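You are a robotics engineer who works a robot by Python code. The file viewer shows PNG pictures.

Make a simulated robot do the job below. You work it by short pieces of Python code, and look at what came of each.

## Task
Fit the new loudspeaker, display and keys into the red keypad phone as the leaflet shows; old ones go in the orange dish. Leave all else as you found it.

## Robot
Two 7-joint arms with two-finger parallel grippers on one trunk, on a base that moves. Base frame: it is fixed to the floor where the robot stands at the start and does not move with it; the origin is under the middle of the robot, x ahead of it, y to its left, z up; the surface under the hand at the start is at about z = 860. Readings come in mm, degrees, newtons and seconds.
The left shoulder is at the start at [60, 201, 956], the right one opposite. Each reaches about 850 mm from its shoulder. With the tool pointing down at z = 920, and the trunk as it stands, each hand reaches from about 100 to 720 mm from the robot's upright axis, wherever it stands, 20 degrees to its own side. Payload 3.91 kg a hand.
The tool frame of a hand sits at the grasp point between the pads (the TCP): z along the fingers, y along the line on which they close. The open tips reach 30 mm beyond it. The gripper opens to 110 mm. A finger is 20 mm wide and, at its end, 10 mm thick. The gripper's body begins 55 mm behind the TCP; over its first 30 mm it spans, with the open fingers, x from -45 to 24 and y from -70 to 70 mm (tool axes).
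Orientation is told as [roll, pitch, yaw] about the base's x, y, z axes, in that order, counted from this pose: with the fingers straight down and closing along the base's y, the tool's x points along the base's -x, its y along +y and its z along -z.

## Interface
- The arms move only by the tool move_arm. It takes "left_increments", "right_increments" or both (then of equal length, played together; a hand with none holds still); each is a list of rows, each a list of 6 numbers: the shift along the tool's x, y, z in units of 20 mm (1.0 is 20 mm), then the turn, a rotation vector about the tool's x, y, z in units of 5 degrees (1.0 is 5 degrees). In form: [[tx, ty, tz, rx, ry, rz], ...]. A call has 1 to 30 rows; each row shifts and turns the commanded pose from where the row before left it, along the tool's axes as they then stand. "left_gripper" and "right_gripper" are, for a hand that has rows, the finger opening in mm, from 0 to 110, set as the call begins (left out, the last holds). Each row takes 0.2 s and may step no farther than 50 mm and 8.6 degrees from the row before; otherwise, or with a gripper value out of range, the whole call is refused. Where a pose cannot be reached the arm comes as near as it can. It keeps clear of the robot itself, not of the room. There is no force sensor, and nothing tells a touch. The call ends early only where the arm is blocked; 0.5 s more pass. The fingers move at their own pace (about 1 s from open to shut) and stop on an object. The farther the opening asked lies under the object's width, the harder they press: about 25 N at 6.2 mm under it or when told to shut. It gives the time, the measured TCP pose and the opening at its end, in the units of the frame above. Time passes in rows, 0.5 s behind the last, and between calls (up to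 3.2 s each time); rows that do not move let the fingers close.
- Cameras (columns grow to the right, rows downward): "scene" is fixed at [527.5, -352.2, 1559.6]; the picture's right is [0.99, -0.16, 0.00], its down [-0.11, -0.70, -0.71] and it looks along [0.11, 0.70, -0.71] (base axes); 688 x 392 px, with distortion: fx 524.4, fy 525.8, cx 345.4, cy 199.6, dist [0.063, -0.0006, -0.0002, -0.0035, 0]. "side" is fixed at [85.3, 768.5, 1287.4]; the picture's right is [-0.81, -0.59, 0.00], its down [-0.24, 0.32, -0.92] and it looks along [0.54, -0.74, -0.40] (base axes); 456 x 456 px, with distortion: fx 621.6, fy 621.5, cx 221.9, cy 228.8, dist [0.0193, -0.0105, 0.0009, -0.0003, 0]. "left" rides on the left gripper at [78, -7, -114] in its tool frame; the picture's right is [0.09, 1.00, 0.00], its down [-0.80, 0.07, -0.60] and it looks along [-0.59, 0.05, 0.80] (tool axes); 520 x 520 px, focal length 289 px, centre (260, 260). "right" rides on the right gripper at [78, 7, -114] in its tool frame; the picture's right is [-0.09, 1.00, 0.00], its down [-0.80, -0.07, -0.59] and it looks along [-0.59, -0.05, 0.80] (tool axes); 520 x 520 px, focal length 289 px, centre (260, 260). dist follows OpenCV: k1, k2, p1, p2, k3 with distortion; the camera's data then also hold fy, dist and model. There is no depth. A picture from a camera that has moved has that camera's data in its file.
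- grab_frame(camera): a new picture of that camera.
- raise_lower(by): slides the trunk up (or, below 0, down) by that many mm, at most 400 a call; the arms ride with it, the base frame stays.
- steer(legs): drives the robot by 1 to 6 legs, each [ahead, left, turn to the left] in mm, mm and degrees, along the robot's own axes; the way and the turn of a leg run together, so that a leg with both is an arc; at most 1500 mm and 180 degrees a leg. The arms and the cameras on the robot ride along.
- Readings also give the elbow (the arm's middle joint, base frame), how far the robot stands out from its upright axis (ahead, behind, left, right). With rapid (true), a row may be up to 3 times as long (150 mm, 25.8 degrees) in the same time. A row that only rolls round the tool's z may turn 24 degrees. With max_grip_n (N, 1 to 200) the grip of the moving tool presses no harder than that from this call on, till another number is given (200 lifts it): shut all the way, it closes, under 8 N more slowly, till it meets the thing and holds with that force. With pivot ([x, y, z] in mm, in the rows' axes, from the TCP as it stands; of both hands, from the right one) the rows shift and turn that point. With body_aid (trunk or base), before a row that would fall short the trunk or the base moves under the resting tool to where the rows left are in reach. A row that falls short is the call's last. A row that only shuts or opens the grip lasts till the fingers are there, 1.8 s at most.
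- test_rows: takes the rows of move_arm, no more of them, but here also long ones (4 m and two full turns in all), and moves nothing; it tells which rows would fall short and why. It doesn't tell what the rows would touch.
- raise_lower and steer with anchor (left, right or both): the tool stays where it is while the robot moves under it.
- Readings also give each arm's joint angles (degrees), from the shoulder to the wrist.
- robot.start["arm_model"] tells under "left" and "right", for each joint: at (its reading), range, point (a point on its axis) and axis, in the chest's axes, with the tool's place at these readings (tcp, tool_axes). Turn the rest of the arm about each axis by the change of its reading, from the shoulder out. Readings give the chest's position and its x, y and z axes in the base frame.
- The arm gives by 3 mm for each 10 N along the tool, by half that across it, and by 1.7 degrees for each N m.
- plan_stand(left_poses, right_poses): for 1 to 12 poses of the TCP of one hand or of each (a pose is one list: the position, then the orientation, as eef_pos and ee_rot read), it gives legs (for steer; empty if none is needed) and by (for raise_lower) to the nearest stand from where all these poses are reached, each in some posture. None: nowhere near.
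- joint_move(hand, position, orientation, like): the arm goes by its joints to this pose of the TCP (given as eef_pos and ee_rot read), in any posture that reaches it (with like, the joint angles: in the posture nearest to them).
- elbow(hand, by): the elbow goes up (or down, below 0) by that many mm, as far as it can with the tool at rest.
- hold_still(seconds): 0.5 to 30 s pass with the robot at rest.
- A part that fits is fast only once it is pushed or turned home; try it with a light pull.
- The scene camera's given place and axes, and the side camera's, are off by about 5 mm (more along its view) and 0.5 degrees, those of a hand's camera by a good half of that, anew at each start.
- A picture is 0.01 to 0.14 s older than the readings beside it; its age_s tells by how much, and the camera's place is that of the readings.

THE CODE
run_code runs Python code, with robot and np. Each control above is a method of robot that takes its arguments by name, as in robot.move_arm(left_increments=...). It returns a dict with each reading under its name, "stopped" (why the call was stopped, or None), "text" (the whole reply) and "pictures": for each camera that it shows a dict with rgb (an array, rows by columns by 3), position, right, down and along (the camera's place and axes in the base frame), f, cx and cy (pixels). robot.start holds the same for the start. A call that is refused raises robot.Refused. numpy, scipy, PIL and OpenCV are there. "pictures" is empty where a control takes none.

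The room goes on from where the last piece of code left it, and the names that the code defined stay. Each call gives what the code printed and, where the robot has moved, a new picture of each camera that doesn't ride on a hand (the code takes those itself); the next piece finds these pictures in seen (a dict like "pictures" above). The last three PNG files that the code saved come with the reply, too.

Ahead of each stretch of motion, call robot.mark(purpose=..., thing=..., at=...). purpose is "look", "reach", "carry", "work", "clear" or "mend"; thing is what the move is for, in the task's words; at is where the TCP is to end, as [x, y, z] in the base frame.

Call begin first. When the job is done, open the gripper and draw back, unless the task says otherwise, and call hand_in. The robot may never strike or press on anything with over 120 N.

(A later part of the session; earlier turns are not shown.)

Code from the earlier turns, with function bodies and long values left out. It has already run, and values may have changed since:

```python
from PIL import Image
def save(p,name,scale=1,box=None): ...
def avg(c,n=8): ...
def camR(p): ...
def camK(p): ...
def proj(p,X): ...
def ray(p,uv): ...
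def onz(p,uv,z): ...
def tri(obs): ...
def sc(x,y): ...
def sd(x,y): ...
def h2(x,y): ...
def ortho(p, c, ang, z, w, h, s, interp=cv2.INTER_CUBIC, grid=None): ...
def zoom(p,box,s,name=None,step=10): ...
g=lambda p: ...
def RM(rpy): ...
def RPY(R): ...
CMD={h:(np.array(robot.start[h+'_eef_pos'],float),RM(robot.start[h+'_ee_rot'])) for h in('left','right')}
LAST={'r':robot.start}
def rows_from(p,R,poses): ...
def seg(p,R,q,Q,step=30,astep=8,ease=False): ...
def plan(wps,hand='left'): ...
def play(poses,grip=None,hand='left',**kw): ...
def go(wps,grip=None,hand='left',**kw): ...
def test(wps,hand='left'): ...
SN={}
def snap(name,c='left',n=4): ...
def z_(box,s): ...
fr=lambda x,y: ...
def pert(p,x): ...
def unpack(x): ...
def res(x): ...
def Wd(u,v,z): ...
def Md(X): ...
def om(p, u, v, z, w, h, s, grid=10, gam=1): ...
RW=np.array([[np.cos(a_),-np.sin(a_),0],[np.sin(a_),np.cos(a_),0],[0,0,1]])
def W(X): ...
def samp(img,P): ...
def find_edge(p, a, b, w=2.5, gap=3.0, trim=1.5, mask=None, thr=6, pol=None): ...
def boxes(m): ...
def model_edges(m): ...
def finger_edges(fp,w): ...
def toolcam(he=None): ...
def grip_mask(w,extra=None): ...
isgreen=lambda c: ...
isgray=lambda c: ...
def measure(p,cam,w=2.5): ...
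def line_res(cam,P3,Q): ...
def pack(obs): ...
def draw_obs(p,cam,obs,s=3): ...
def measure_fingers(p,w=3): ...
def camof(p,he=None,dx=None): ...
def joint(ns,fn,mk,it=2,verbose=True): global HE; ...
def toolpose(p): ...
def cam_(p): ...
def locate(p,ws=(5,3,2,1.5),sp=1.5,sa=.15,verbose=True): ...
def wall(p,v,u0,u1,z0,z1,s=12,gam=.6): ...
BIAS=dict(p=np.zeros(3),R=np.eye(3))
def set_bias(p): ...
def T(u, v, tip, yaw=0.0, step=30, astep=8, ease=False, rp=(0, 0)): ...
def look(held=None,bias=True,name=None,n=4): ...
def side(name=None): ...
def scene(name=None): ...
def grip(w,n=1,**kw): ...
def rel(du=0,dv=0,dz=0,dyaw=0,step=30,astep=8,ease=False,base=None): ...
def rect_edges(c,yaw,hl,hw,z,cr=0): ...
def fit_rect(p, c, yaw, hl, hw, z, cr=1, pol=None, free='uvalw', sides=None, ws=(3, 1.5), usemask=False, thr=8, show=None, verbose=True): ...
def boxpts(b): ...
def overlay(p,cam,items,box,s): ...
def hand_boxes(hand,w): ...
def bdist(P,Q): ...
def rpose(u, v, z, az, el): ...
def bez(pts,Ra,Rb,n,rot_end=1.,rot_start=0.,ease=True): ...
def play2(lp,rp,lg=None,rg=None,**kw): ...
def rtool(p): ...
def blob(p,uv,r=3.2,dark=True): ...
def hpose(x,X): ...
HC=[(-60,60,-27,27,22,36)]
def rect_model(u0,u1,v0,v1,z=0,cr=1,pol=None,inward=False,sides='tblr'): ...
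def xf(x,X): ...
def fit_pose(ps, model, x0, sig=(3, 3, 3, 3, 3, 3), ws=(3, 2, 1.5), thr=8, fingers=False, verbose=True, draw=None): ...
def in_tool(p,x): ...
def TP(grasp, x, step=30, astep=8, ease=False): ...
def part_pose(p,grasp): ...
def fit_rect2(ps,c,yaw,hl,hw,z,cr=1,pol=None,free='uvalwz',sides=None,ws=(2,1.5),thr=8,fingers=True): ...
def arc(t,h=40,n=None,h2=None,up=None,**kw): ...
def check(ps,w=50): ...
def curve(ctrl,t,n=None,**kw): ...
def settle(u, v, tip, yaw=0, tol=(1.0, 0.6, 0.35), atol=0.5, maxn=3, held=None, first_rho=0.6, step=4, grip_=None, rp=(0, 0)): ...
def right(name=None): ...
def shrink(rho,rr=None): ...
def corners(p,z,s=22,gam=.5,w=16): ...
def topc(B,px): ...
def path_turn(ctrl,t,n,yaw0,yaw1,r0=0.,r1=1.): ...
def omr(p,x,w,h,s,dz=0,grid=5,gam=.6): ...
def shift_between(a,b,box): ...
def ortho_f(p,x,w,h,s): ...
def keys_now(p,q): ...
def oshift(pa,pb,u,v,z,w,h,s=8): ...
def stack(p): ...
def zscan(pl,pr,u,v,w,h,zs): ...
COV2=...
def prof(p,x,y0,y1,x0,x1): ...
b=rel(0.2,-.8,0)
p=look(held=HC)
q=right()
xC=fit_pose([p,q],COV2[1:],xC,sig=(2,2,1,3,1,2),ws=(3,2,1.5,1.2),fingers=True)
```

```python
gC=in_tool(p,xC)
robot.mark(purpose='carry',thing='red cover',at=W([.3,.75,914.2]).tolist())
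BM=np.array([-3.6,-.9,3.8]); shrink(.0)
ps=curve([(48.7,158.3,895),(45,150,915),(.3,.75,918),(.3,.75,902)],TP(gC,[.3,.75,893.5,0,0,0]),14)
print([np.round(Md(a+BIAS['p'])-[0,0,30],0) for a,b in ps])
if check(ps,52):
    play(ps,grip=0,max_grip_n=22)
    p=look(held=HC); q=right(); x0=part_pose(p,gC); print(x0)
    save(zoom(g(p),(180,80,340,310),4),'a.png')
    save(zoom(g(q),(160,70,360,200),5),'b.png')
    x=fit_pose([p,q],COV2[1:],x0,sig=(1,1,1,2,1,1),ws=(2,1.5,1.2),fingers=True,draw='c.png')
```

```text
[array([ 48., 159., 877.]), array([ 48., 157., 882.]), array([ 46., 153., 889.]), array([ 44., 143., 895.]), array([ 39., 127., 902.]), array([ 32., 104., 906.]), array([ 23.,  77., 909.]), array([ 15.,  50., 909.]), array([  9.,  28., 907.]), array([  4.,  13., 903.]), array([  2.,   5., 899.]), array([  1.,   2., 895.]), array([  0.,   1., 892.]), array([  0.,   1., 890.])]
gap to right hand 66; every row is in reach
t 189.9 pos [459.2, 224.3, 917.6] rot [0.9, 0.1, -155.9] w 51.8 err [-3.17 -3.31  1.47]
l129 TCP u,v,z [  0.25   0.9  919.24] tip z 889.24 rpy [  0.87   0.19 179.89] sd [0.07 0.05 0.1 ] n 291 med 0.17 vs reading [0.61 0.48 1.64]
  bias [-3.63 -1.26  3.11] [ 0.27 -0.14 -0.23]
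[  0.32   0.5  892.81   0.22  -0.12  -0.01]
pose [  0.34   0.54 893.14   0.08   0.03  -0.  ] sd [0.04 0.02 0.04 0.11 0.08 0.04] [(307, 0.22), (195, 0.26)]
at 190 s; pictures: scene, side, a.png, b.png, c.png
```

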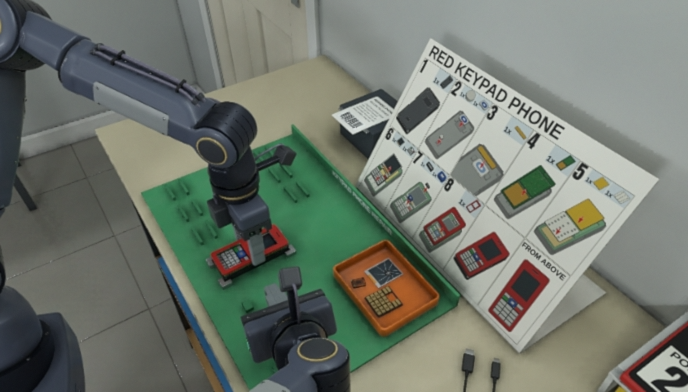

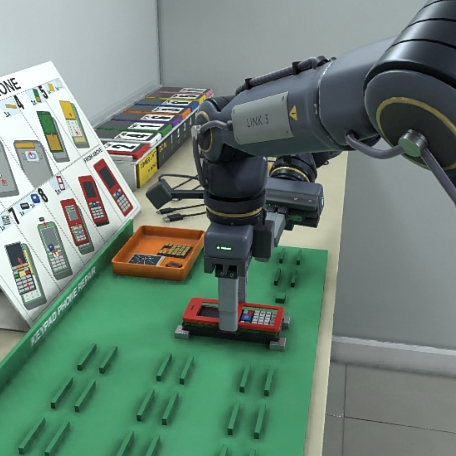

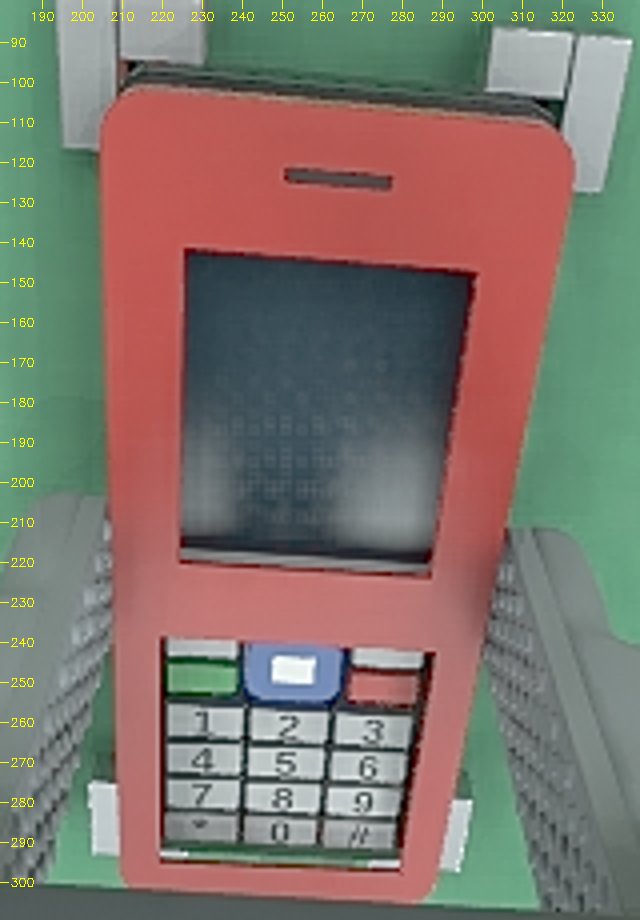

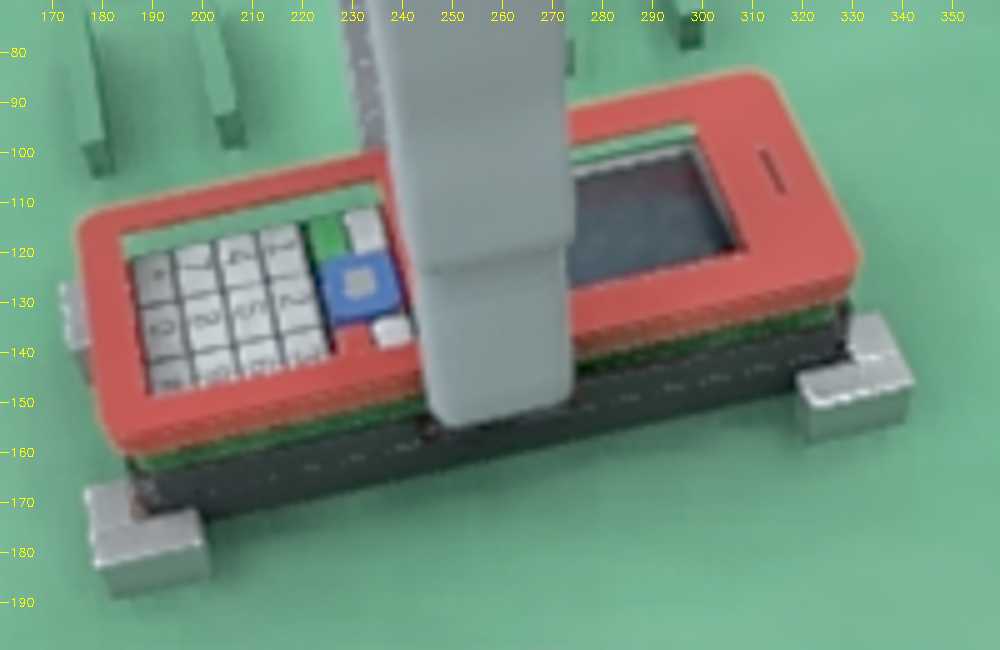

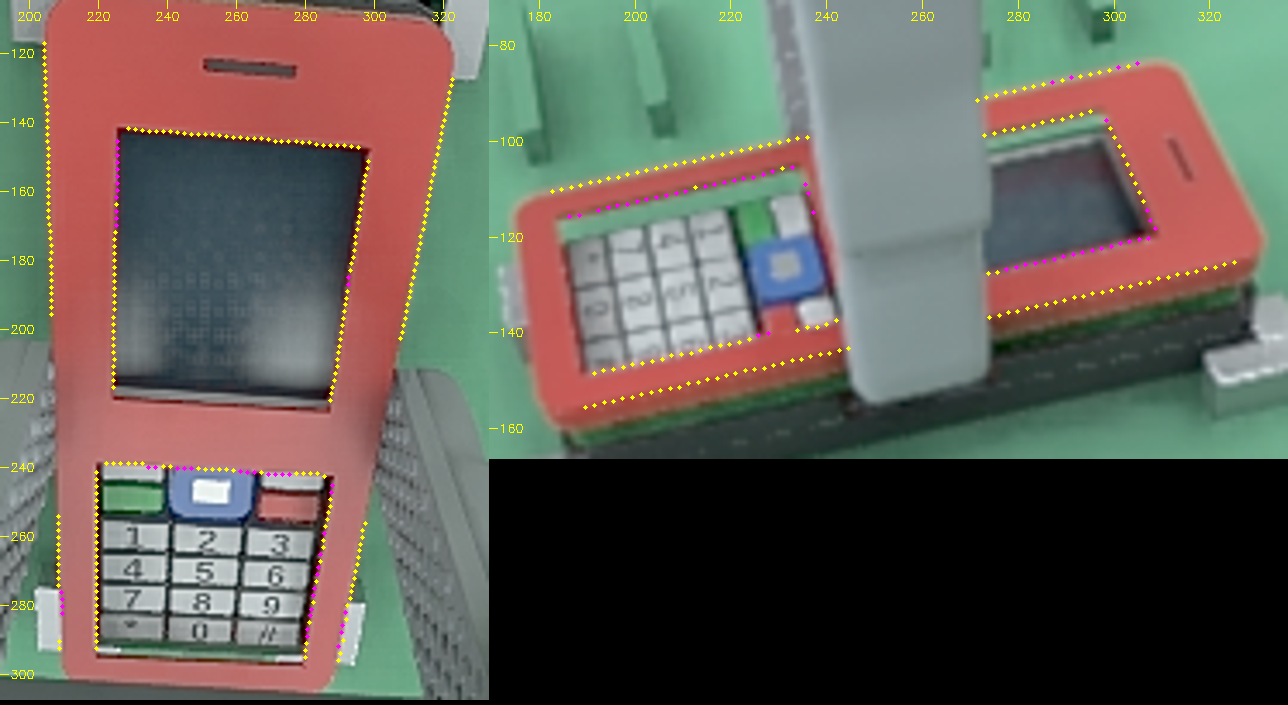

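```python
gC=in_tool(p,(x+x0)/2)
shrink(.8)
go([TP(gC,[.45,.75,890.5,0,0,0],step=1.5)])
p=look(held=HC); q=right(); x0=part_pose(p,gC); print(x0)
x=fit_pose([p,q],COV2[1:],x0,sig=(1,1,1,2,1,1),ws=(1.5,1.2),fingers=True)
save(zoom(g(p),(200,225,305,310),9),'a.png')
save(zoom(g(q),(160,70,360,200),5),'b.png')
```

```text
t 190.6 pos [459.5, 225.5, 914.6] rot [0.9, 0.1, -155.8] w 51.8 err [-2.9  -2.37  1.09]
l130 TCP u,v,z [  0.76   1.67 916.7 ] tip z 886.70 rpy [  0.95   0.21 179.9 ] sd [0.06 0.05 0.08] n 303 med 0.17 vs reading [0.36 0.28 2.1 ]
  bias [-3.25 -0.71  3.19] [ 0.24 -0.14 -0.22]
[  0.85   1.26 890.44   0.08  -0.07   0.  ]
pose [  0.88   1.25 890.6    0.17  -0.12   0.02] sd [0.04 0.02 0.05 0.12 0.08 0.04] [(305, 0.16), (194, 0.28)]
at 191 s; pictures: scene, side, a.png, b.png
```

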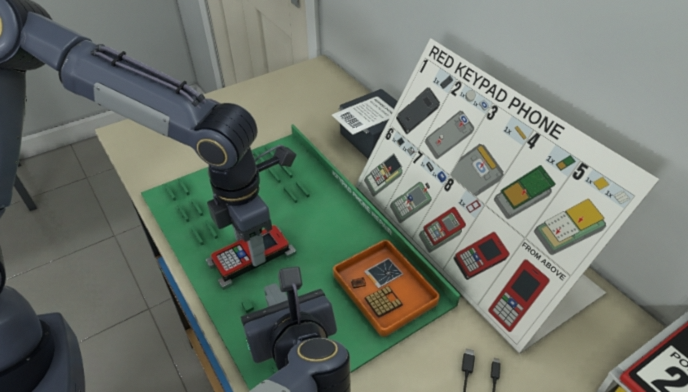

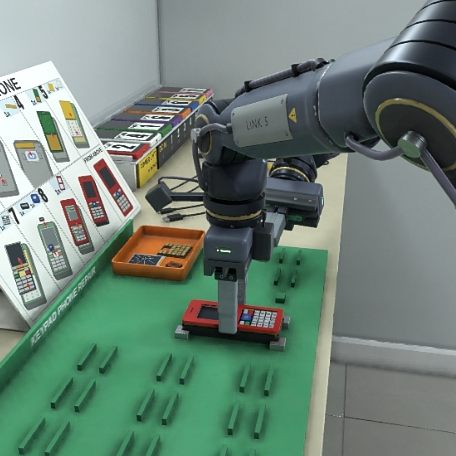

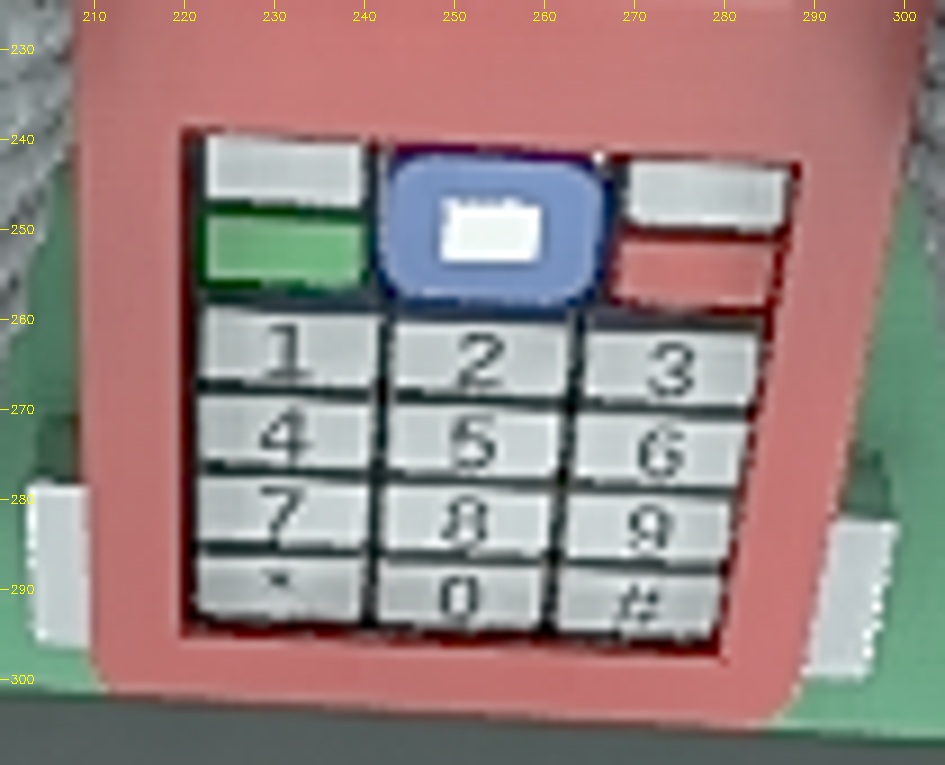

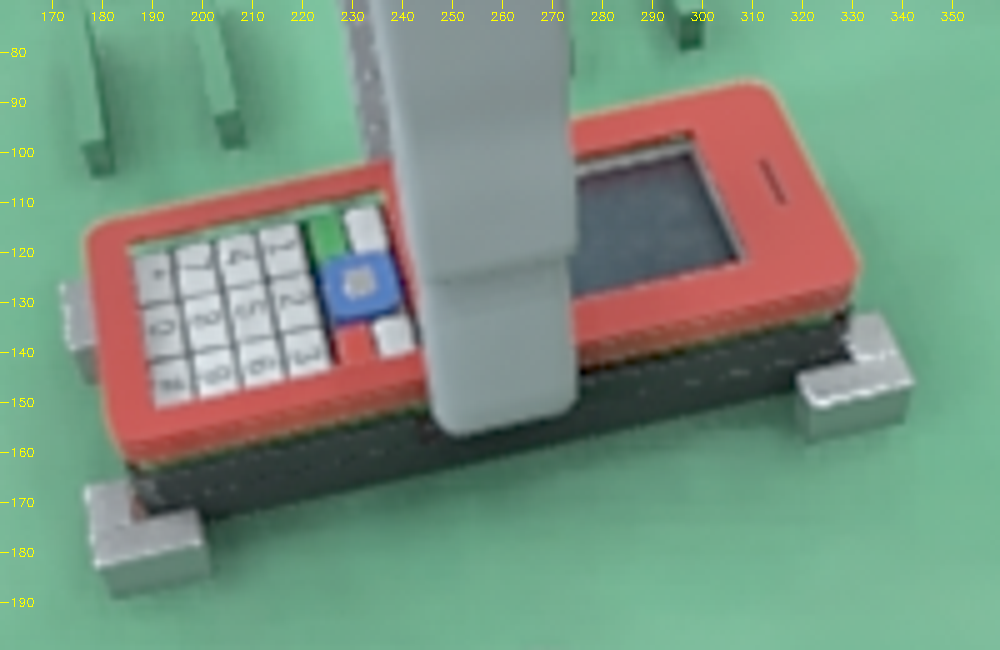

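```python
shrink(.85)
go([TP(gC,[.4,.75,890.1,0,0,0],step=2),TP(gC,[.4,.75,887.6,0,0,0],step=1.4)])
p=look(held=HC,bias=False); q=right(); x0=part_pose(p,gC); print(x0, RW.T@(p['tool'][0]-CMD['left'][0]))
x=fit_pose([p,q],COV2[1:],x0,sig=(1,1,1,2,1,1),ws=(1.5,1.2),fingers=True)
save(zoom(g(p),(200,225,305,310),9),'a.png')
save(zoom(g(q),(160,70,360,200),5),'b.png')
```

```text
t 191.5 pos [461.1, 225.9, 914.1] rot [0.9, 0.1, -155.9] w 51.8 err [-1.14 -1.42  3.52]
l131 TCP u,v,z [  0.28   1.07 915.06] tip z 885.06 rpy [  0.92   0.23 179.9 ] sd [0.06 0.05 0.08] n 301 med 0.18 vs reading [-1.74 -0.04  0.96]
[  0.38   0.66 888.8    0.1   -0.09   0.  ] [-3.36 -0.88  4.48]
pose [  0.41   0.65 889.04   0.32  -0.13   0.01] sd [0.04 0.02 0.04 0.11 0.07 0.03] [(305, 0.18), (193, 0.21)]
at 192 s; pictures: scene, side, a.png, b.png
```

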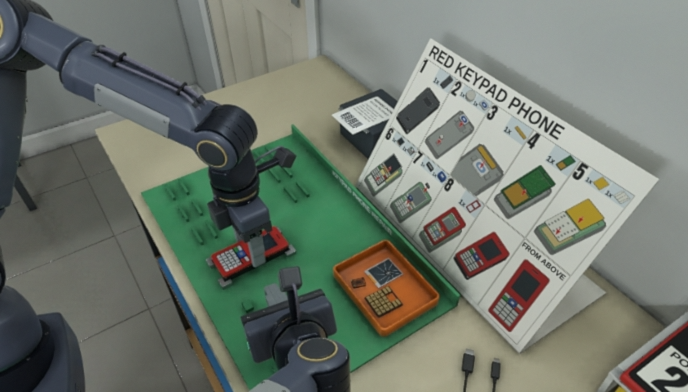

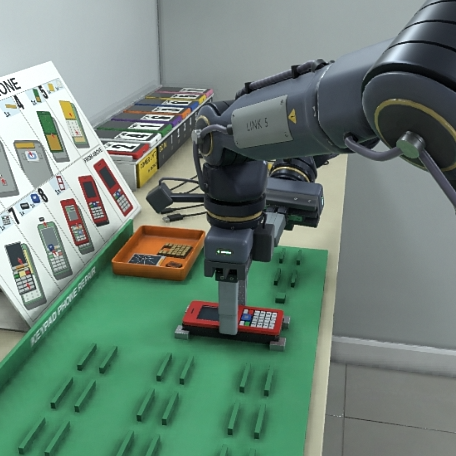

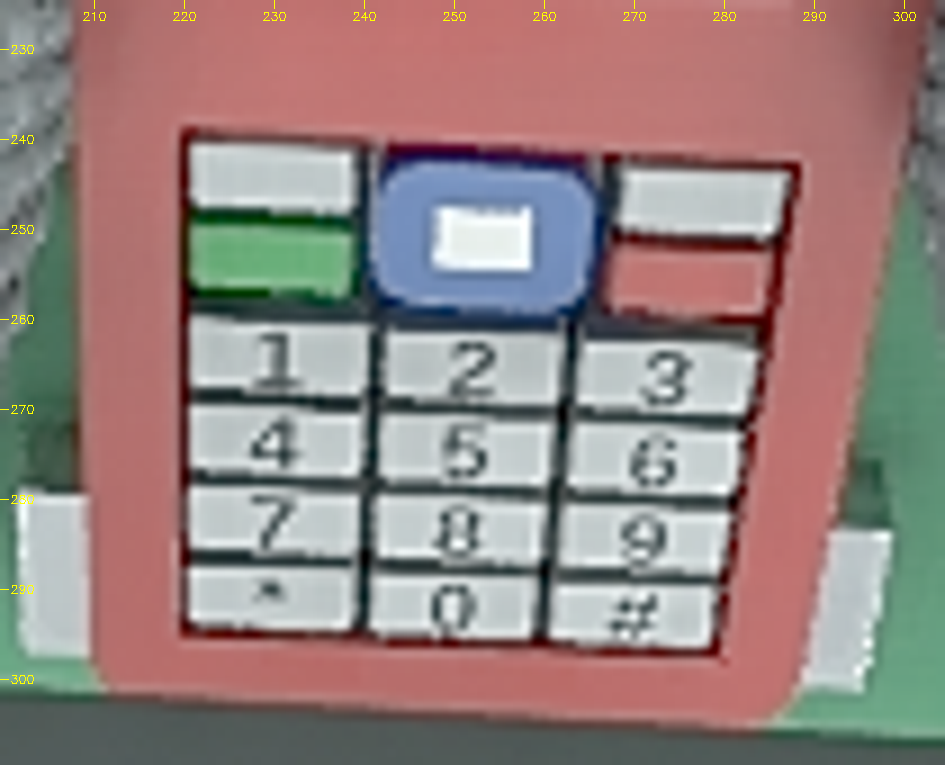

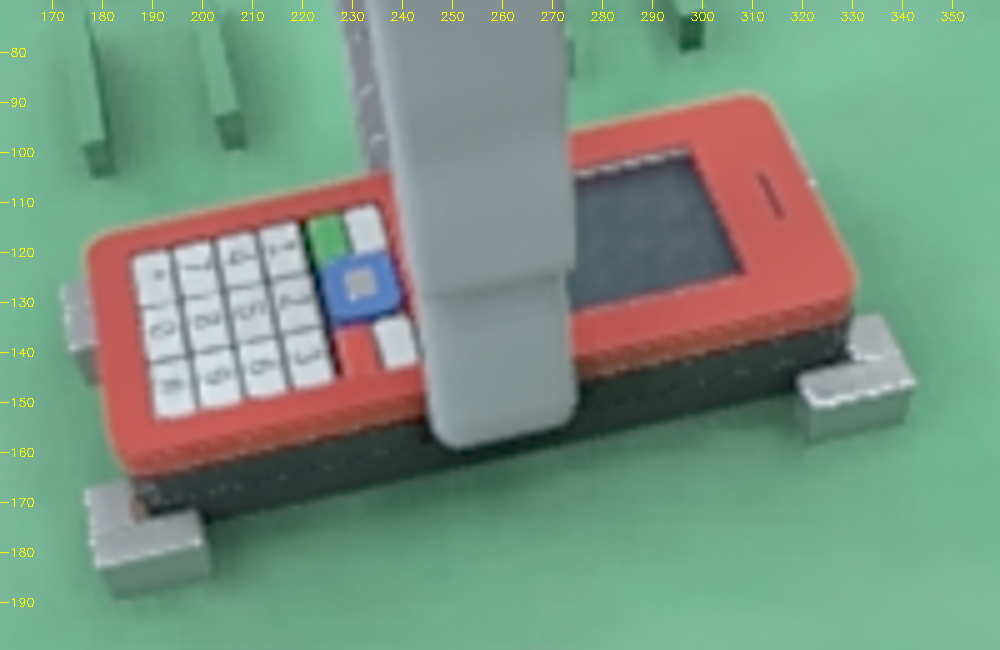

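```python
robot.mark(purpose='work',thing='red cover',at=W([.3,1.05,913.9]).tolist())
go([rel(0,0,-3.2,step=1.1)])
p=look(held=HC,bias=False); q=right(); x0=part_pose(p,gC); print(x0, RW.T@(p['tool'][0]-CMD['left'][0]))
x=fit_pose([p,q],COV2[1:],x0,sig=(1,1,1,2,1,1),ws=(1.5,1.2),fingers=True)
save(zoom(g(p),(200,225,305,310),9),'a.png')
save(zoom(g(q),(160,70,360,200),5),'b.png')
```

```text
t 192.4 pos [459.2, 226.0, 912.4] rot [1.1, 0.1, -155.8] w 51.8 err [-3.04 -1.32  5.02]
l132 TCP u,v,z [  0.73   1.08 913.94] tip z 883.94 rpy [  1.13   0.25 179.91] sd [0.05 0.05 0.08] n 289 med 0.17 vs reading [ 0.4  -0.9   1.54]
[  0.84   0.57 887.68  -0.11  -0.11   0.01] [-2.91 -0.87  6.55]
pose [  0.84   0.55 887.92   0.15  -0.03   0.  ] sd [0.04 0.02 0.04 0.11 0.07 0.03] [(306, 0.16), (195, 0.21)]
at 192 s; pictures: scene, side, a.png, b.png
```

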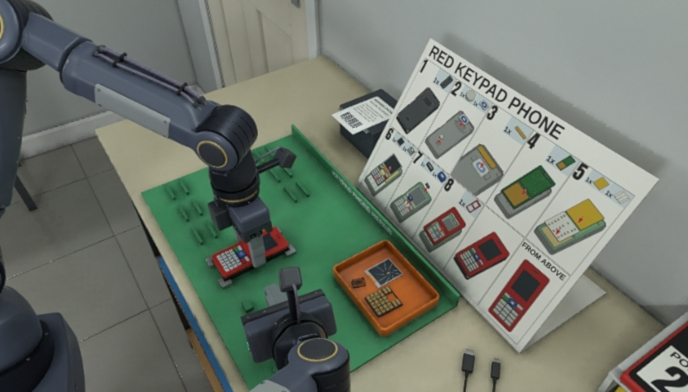

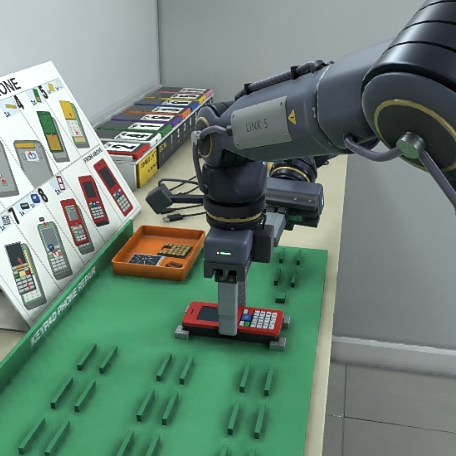

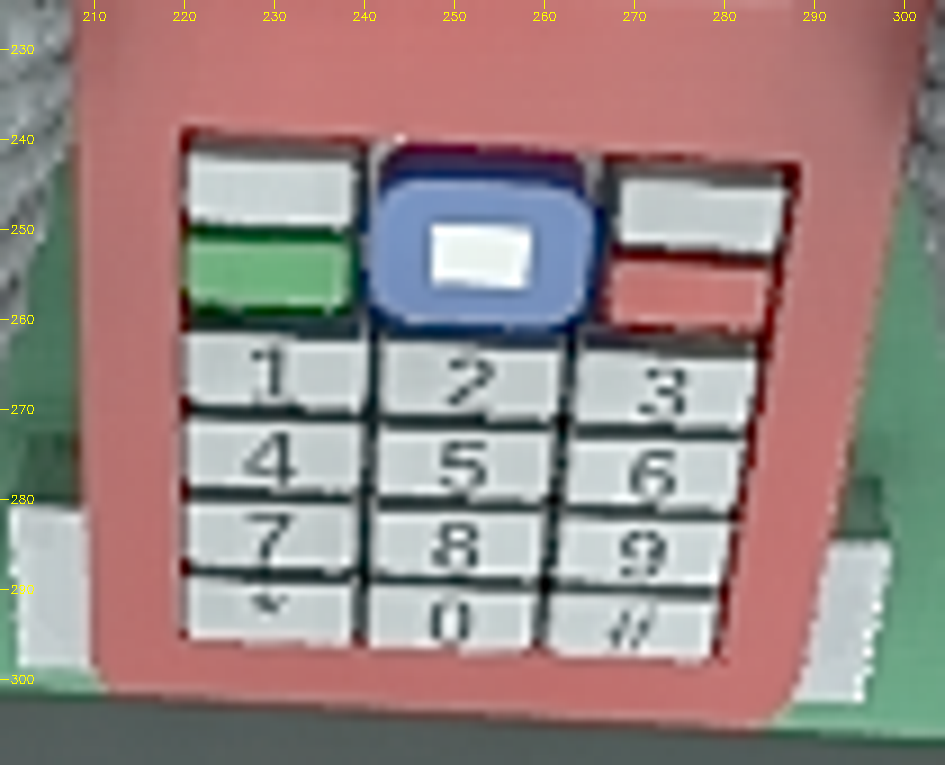

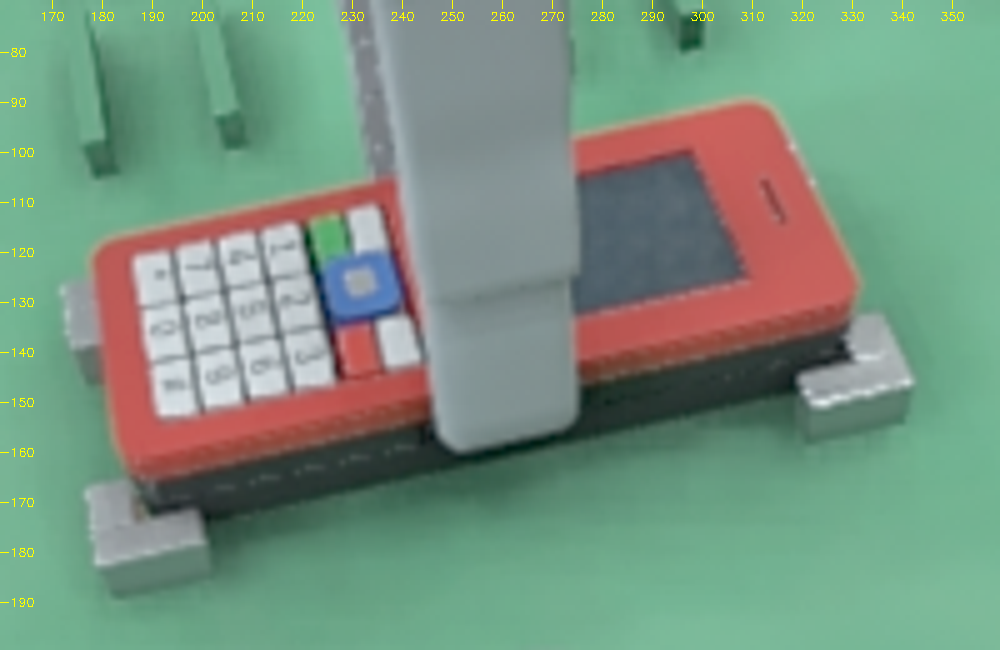

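```python
go([rel(0,0,-2.4,step=1.3)])
p=look(held=HC,bias=False); x0=part_pose(p,gC); print(x0, RW.T@(p['tool'][0]-CMD['left'][0])); qp=right()
go([rel(-.25,0,8.0,step=2)])
p=look(held=HC,bias=False); q=right(); x0=part_pose(p,gC); print(x0, RW.T@(p['tool'][0]-CMD['left'][0]))
x=fit_pose([p,q],COV2[1:],x0,sig=(1,1,1,2,1,1),ws=(1.5,1.2),fingers=True)
save(np.vstack([zoom(g(k),(165,80,350,195),5.5) for k in(qp,q)]),'b.png')
save(zoom(g(p),(200,225,305,310),9),'a.png')
```

```text
t 193.0 pos [459.2, 225.9, 912.4] rot [1.1, 0.1, -155.8] w 51.8 err [-3.04 -1.42  7.42]
l133 TCP u,v,z [  0.68   1.03 913.88] tip z 883.88 rpy [  1.09   0.26 179.91] sd [0.05 0.05 0.08] n 292 med 0.17 vs reading [ 0.39 -0.85  1.48]
[  0.8    0.55 887.62  -0.07  -0.12   0.01] [-2.96 -0.91  8.89]
t 194.3 pos [459.9, 225.8, 914.5] rot [1.2, -0.1, -155.8] w 51.8 err [-2.11 -1.42  1.52]
l134 TCP u,v,z [  0.69   1.11 915.57] tip z 885.57 rpy [  1.19   0.16 179.89] sd [0.06 0.05 0.08] n 301 med 0.17 vs reading [-0.2  -0.4   1.07]
[  0.76   0.58 889.31  -0.16  -0.02  -0.01] [-2.7  -0.84  2.59]
pose [  0.76   0.57 889.51   0.01   0.03   0.  ] sd [0.04 0.02 0.04 0.11 0.07 0.03] [(306, 0.17), (193, 0.17)]
at 194 s; pictures: scene, side, b.png, a.png
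```

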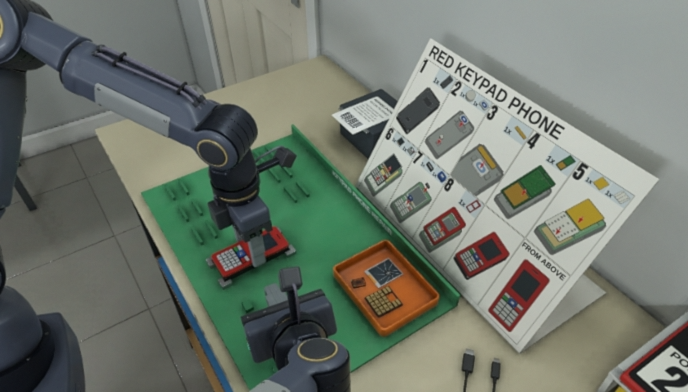

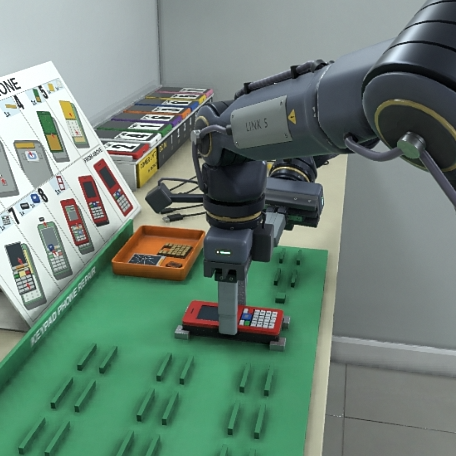

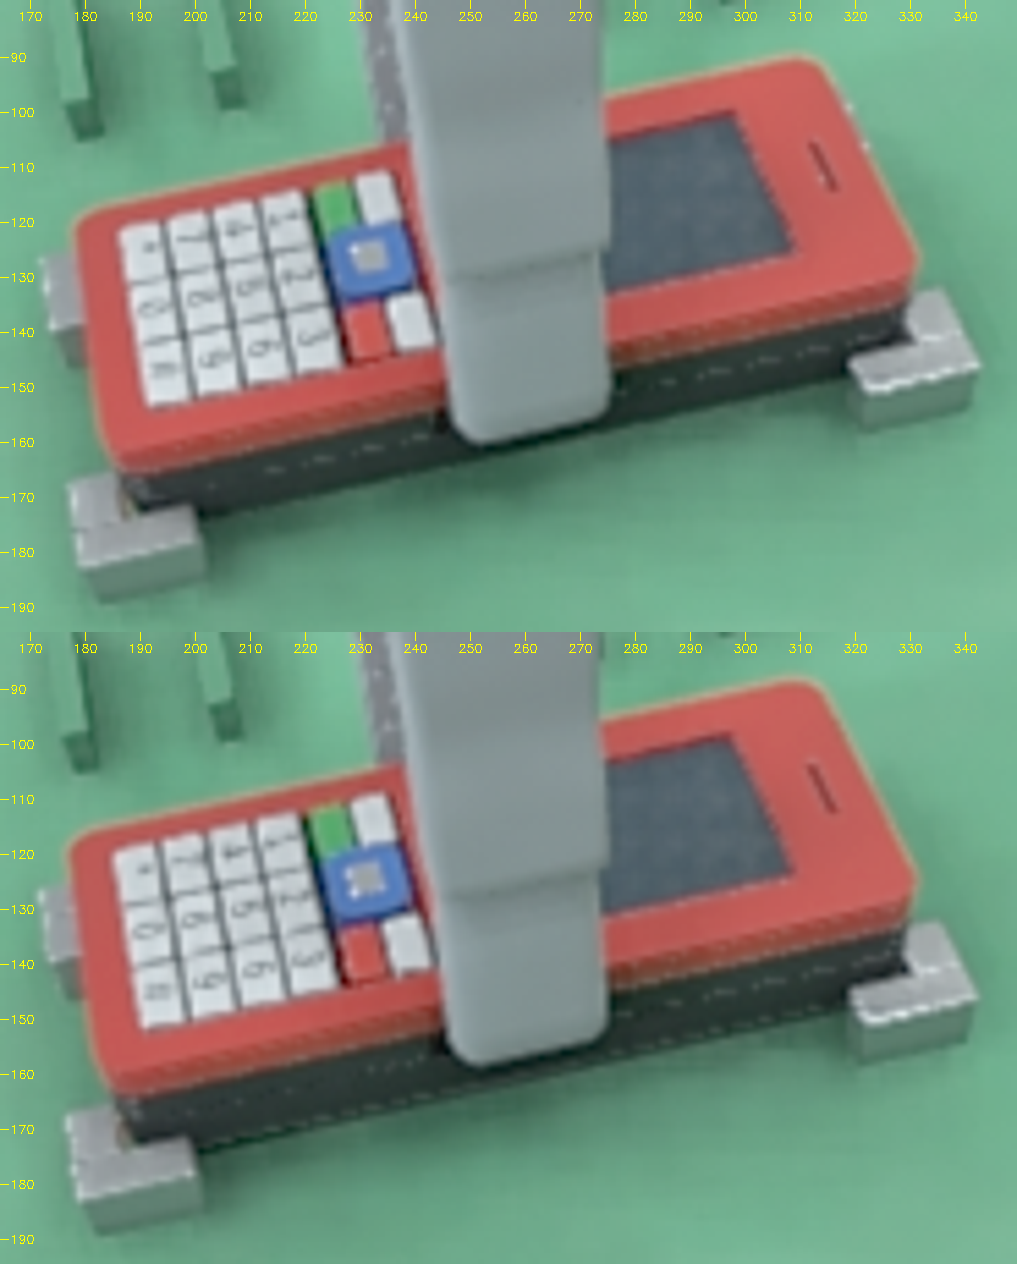

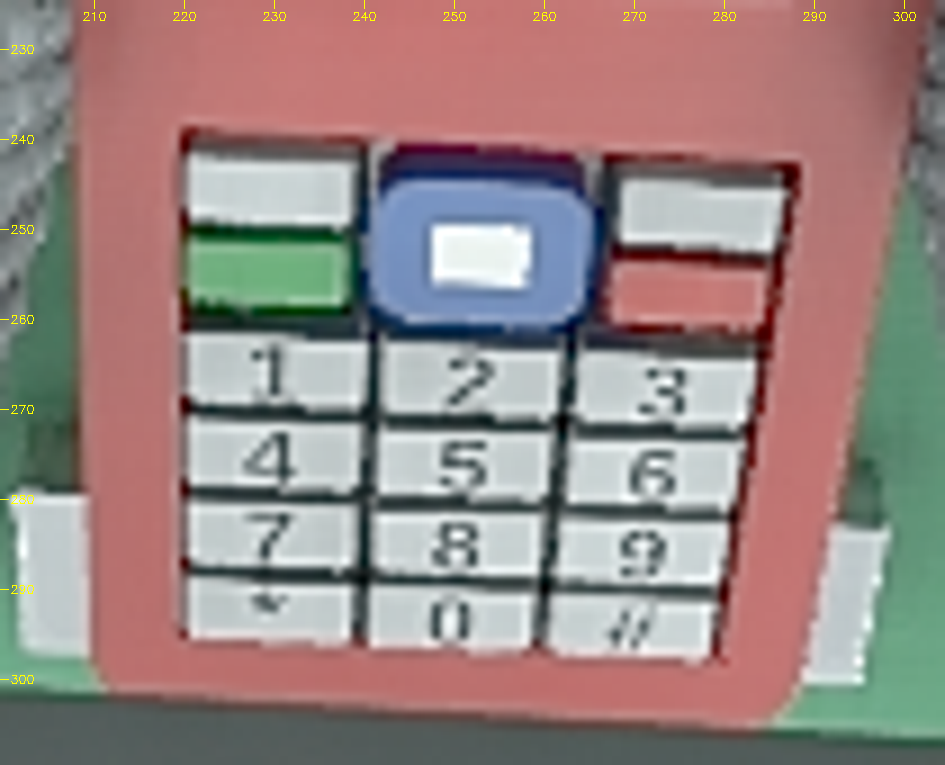

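```python
robot.mark(purpose='carry',thing='red keypad phone',at=W([.7,1.05,913.9]).tolist())
go([rel(0,0,-2.6,step=1.4)])
p=look(held=HC,bias=False); x0=part_pose(p,gC); print(x0, RW.T@(p['tool'][0]-CMD['left'][0]))
if x0[2]<887.95:
    robot.mark(purpose='clear',thing='red keypad phone',at=W([.7,1.05,955]).tolist())
    a=CMD['left']; play([a,a,(a[0]+[0,0,6],a[1]),(a[0]+[0,0,22],a[1]),(a[0]+[0,0,42],a[1])],grip=66)
    p=look(); q=right()
    x=fit_pose([p,q],COV2[1:],[.76,.57,887.9,0,0,0],sig=(1,1,1,2,1,1),ws=(1.5,1.2),fingers=True)
    save(g(p),'a.png',1.6)
    save(g(q),'b.png',1.6)
    save(np.hstack([om(cam_(p),0,0,887.8,70,135,7,grid=0,gam=.6),om(cam_(SN['l6']),0,0,887.8,70,135,7,grid=0,gam=.6)]),'c.png')
```

```text
t 195.0 pos [460.4, 225.6, 913.7] rot [1.1, 0.0, -155.8] w 51.8 err [-1.61 -1.62  3.32]
l135 TCP u,v,z [  0.79   1.1  914.26] tip z 884.26 rpy [  1.17   0.21 179.91] sd [0.05 0.05 0.08] n 293 med 0.17 vs reading [-0.47 -0.02  0.56]
[  0.89   0.58 888.    -0.14  -0.07   0.01] [-2.6  -0.85  3.88]
at 195 s; pictures: scene, side
```

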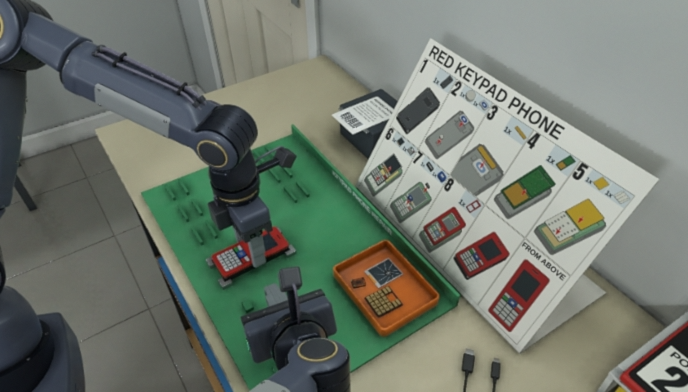

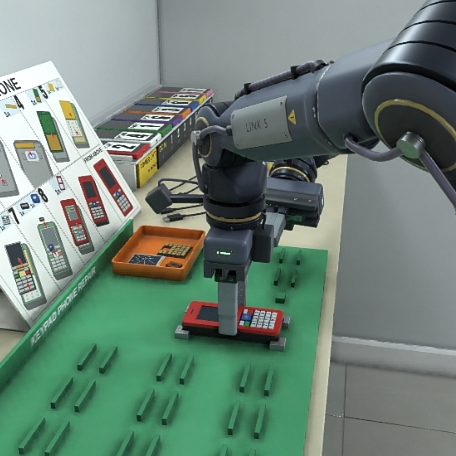

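```python
robot.mark(purpose='clear',thing='red keypad phone',at=W([.7,1.05,955]).tolist())
b=rel(0,0,-.5); a=(b[0],b[1]); play([a,a,a,(a[0]+[0,0,6],a[1]),(a[0]+[0,0,22],a[1]),(a[0]+[0,0,42],a[1])],grip=66)
p=look(); q=right()
x=fit_pose([p,q],COV2[1:],[.76,.57,887.9,0,0,0],sig=(1,1,1,2,1,1),ws=(1.5,1.2),fingers=True)
save(g(p),'a.png',1.6)
save(g(q),'b.png',1.6)
save(np.hstack([om(cam_(p),0,0,887.8,70,135,7,grid=0,gam=.6),om(cam_(SN['l6']),0,0,887.8,70,135,7,grid=0,gam=.6)]),'c.png')
```

```text
t 197.1 pos [459.0, 225.0, 954.4] rot [1.1, 0.0, -155.9] w 66.6 err [-3.01 -2.22  2.52]
l136 TCP u,v,z [ -0.17   1.57 956.66] tip z 926.66 rpy [  1.21   0.12 179.89] sd [0.11 0.09 0.12] n 297 med 0.17 vs reading [0.09 0.43 2.26]
  bias [-3.56 -0.38  4.78] [-0.03 -0.06 -0.23]
pose [  0.44   0.56 888.03   0.17  -0.15  -0.07] sd [0.06 0.02 0.04 0.09 0.07 0.04] [(305, 0.15), (225, 0.12)]
at 197 s; pictures: scene, side, a.png, b.png, c.png
```

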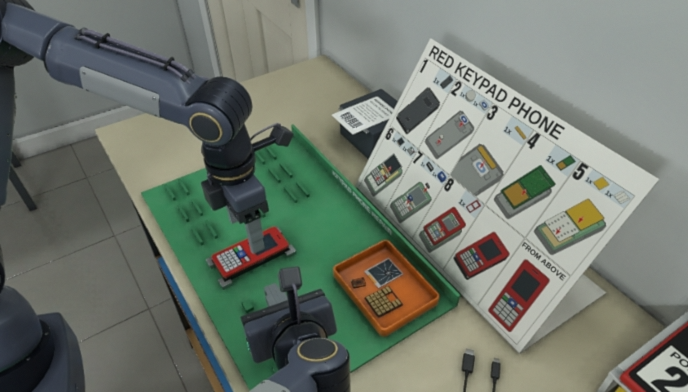

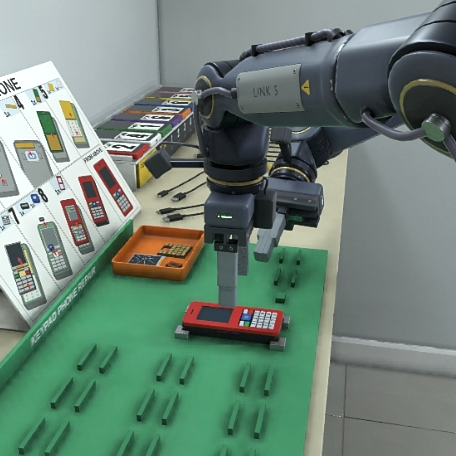

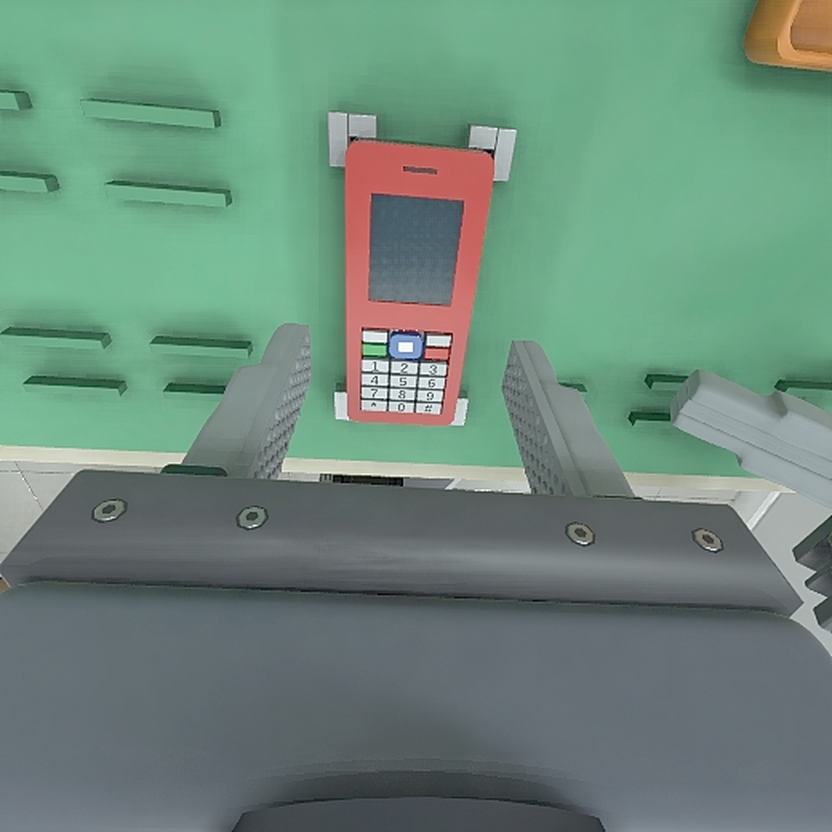

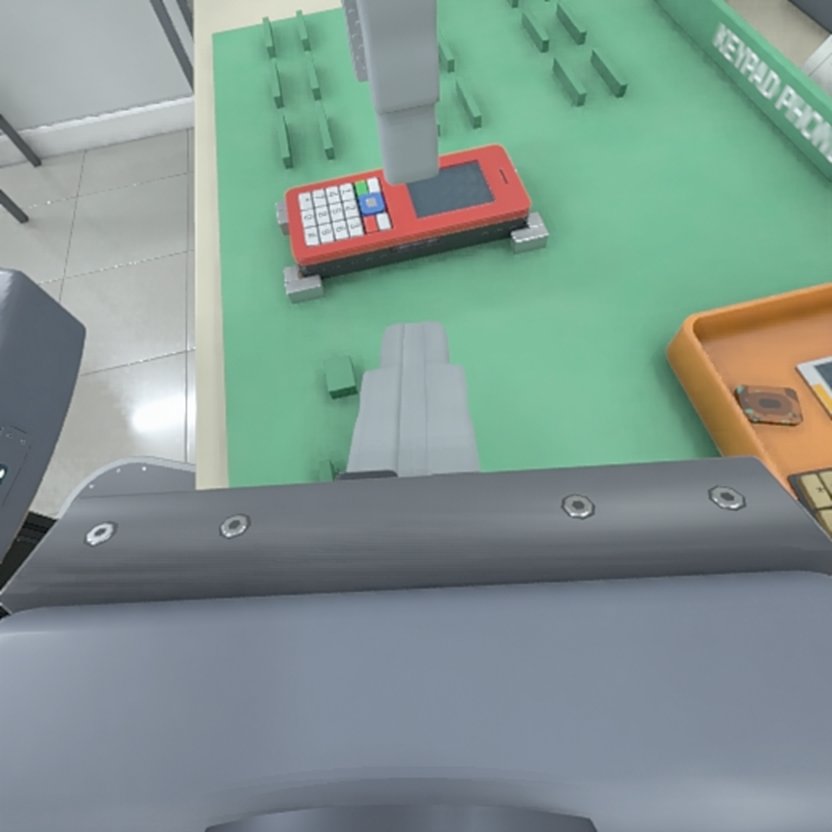

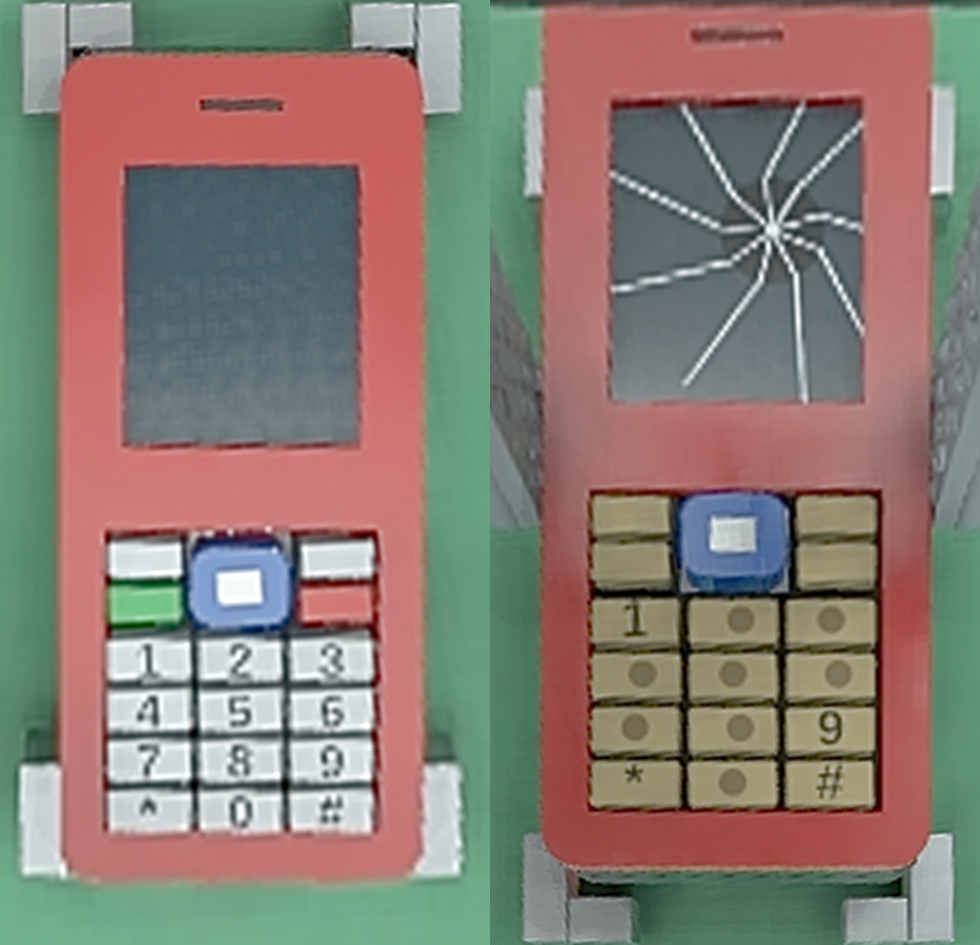

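```python
aL=CMD['left']; aR=CMD['right']
eL=aL[0]+RW@np.array([-30,70,85]); eR=aR[0]-aR[1][:,2]*70+np.array([0,0,60])
lp=bez([aL[0],aL[0]+[0,0,50],eL],aL[1],aL[1],7); rp=bez([aR[0],aR[0]-aR[1][:,2]*40+[0,0,20],eR],aR[1],aR[1],7)
t=robot.test_rows(left_increments=rows_from(*aL,lp),right_increments=rows_from(*aR,rp))['text']; print(t)
if 'every row' in t:
    robot.mark(purpose='clear',thing='red keypad phone',at=(eL+BIAS['p']).tolist())
    r=robot.move_arm(left_increments=rows_from(*aL,lp),right_increments=rows_from(*aR,rp),left_gripper=80,right_gripper=80)
    CMD['left']=lp[-1]; CMD['right']=rp[-1]; LAST['r']=r; print(r['stopped'],r['left_eef_pos'],r['right_eef_pos'],r['left_gripper_width'],r['right_gripper_width'])
    s=scene('s_end'); d=side('d_end')
    s0=robot.start['pictures']['scene']; d0=robot.start['pictures']['side']
    save(np.vstack([np.array(Image.fromarray(k['rgb']).resize((1204,686),Image.LANCZOS)) for k in(s0,s)]),'a.png')
    save(np.hstack([np.array(Image.fromarray(k['rgb']).resize((775,775),Image.LANCZOS)) for k in(d0,d)]),'b.png')
    save(np.vstack([zoom(g(k),(165,285,305,360),7) for k in(d0,d)]),'c.png')
```

```text
every row is in reach
None [402.5, 276.3, 1039.8] [512.1, 26.0, 1021.2] 79.6 80.1
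at 199 s; pictures: scene, side, a.png, b.png, c.png
```

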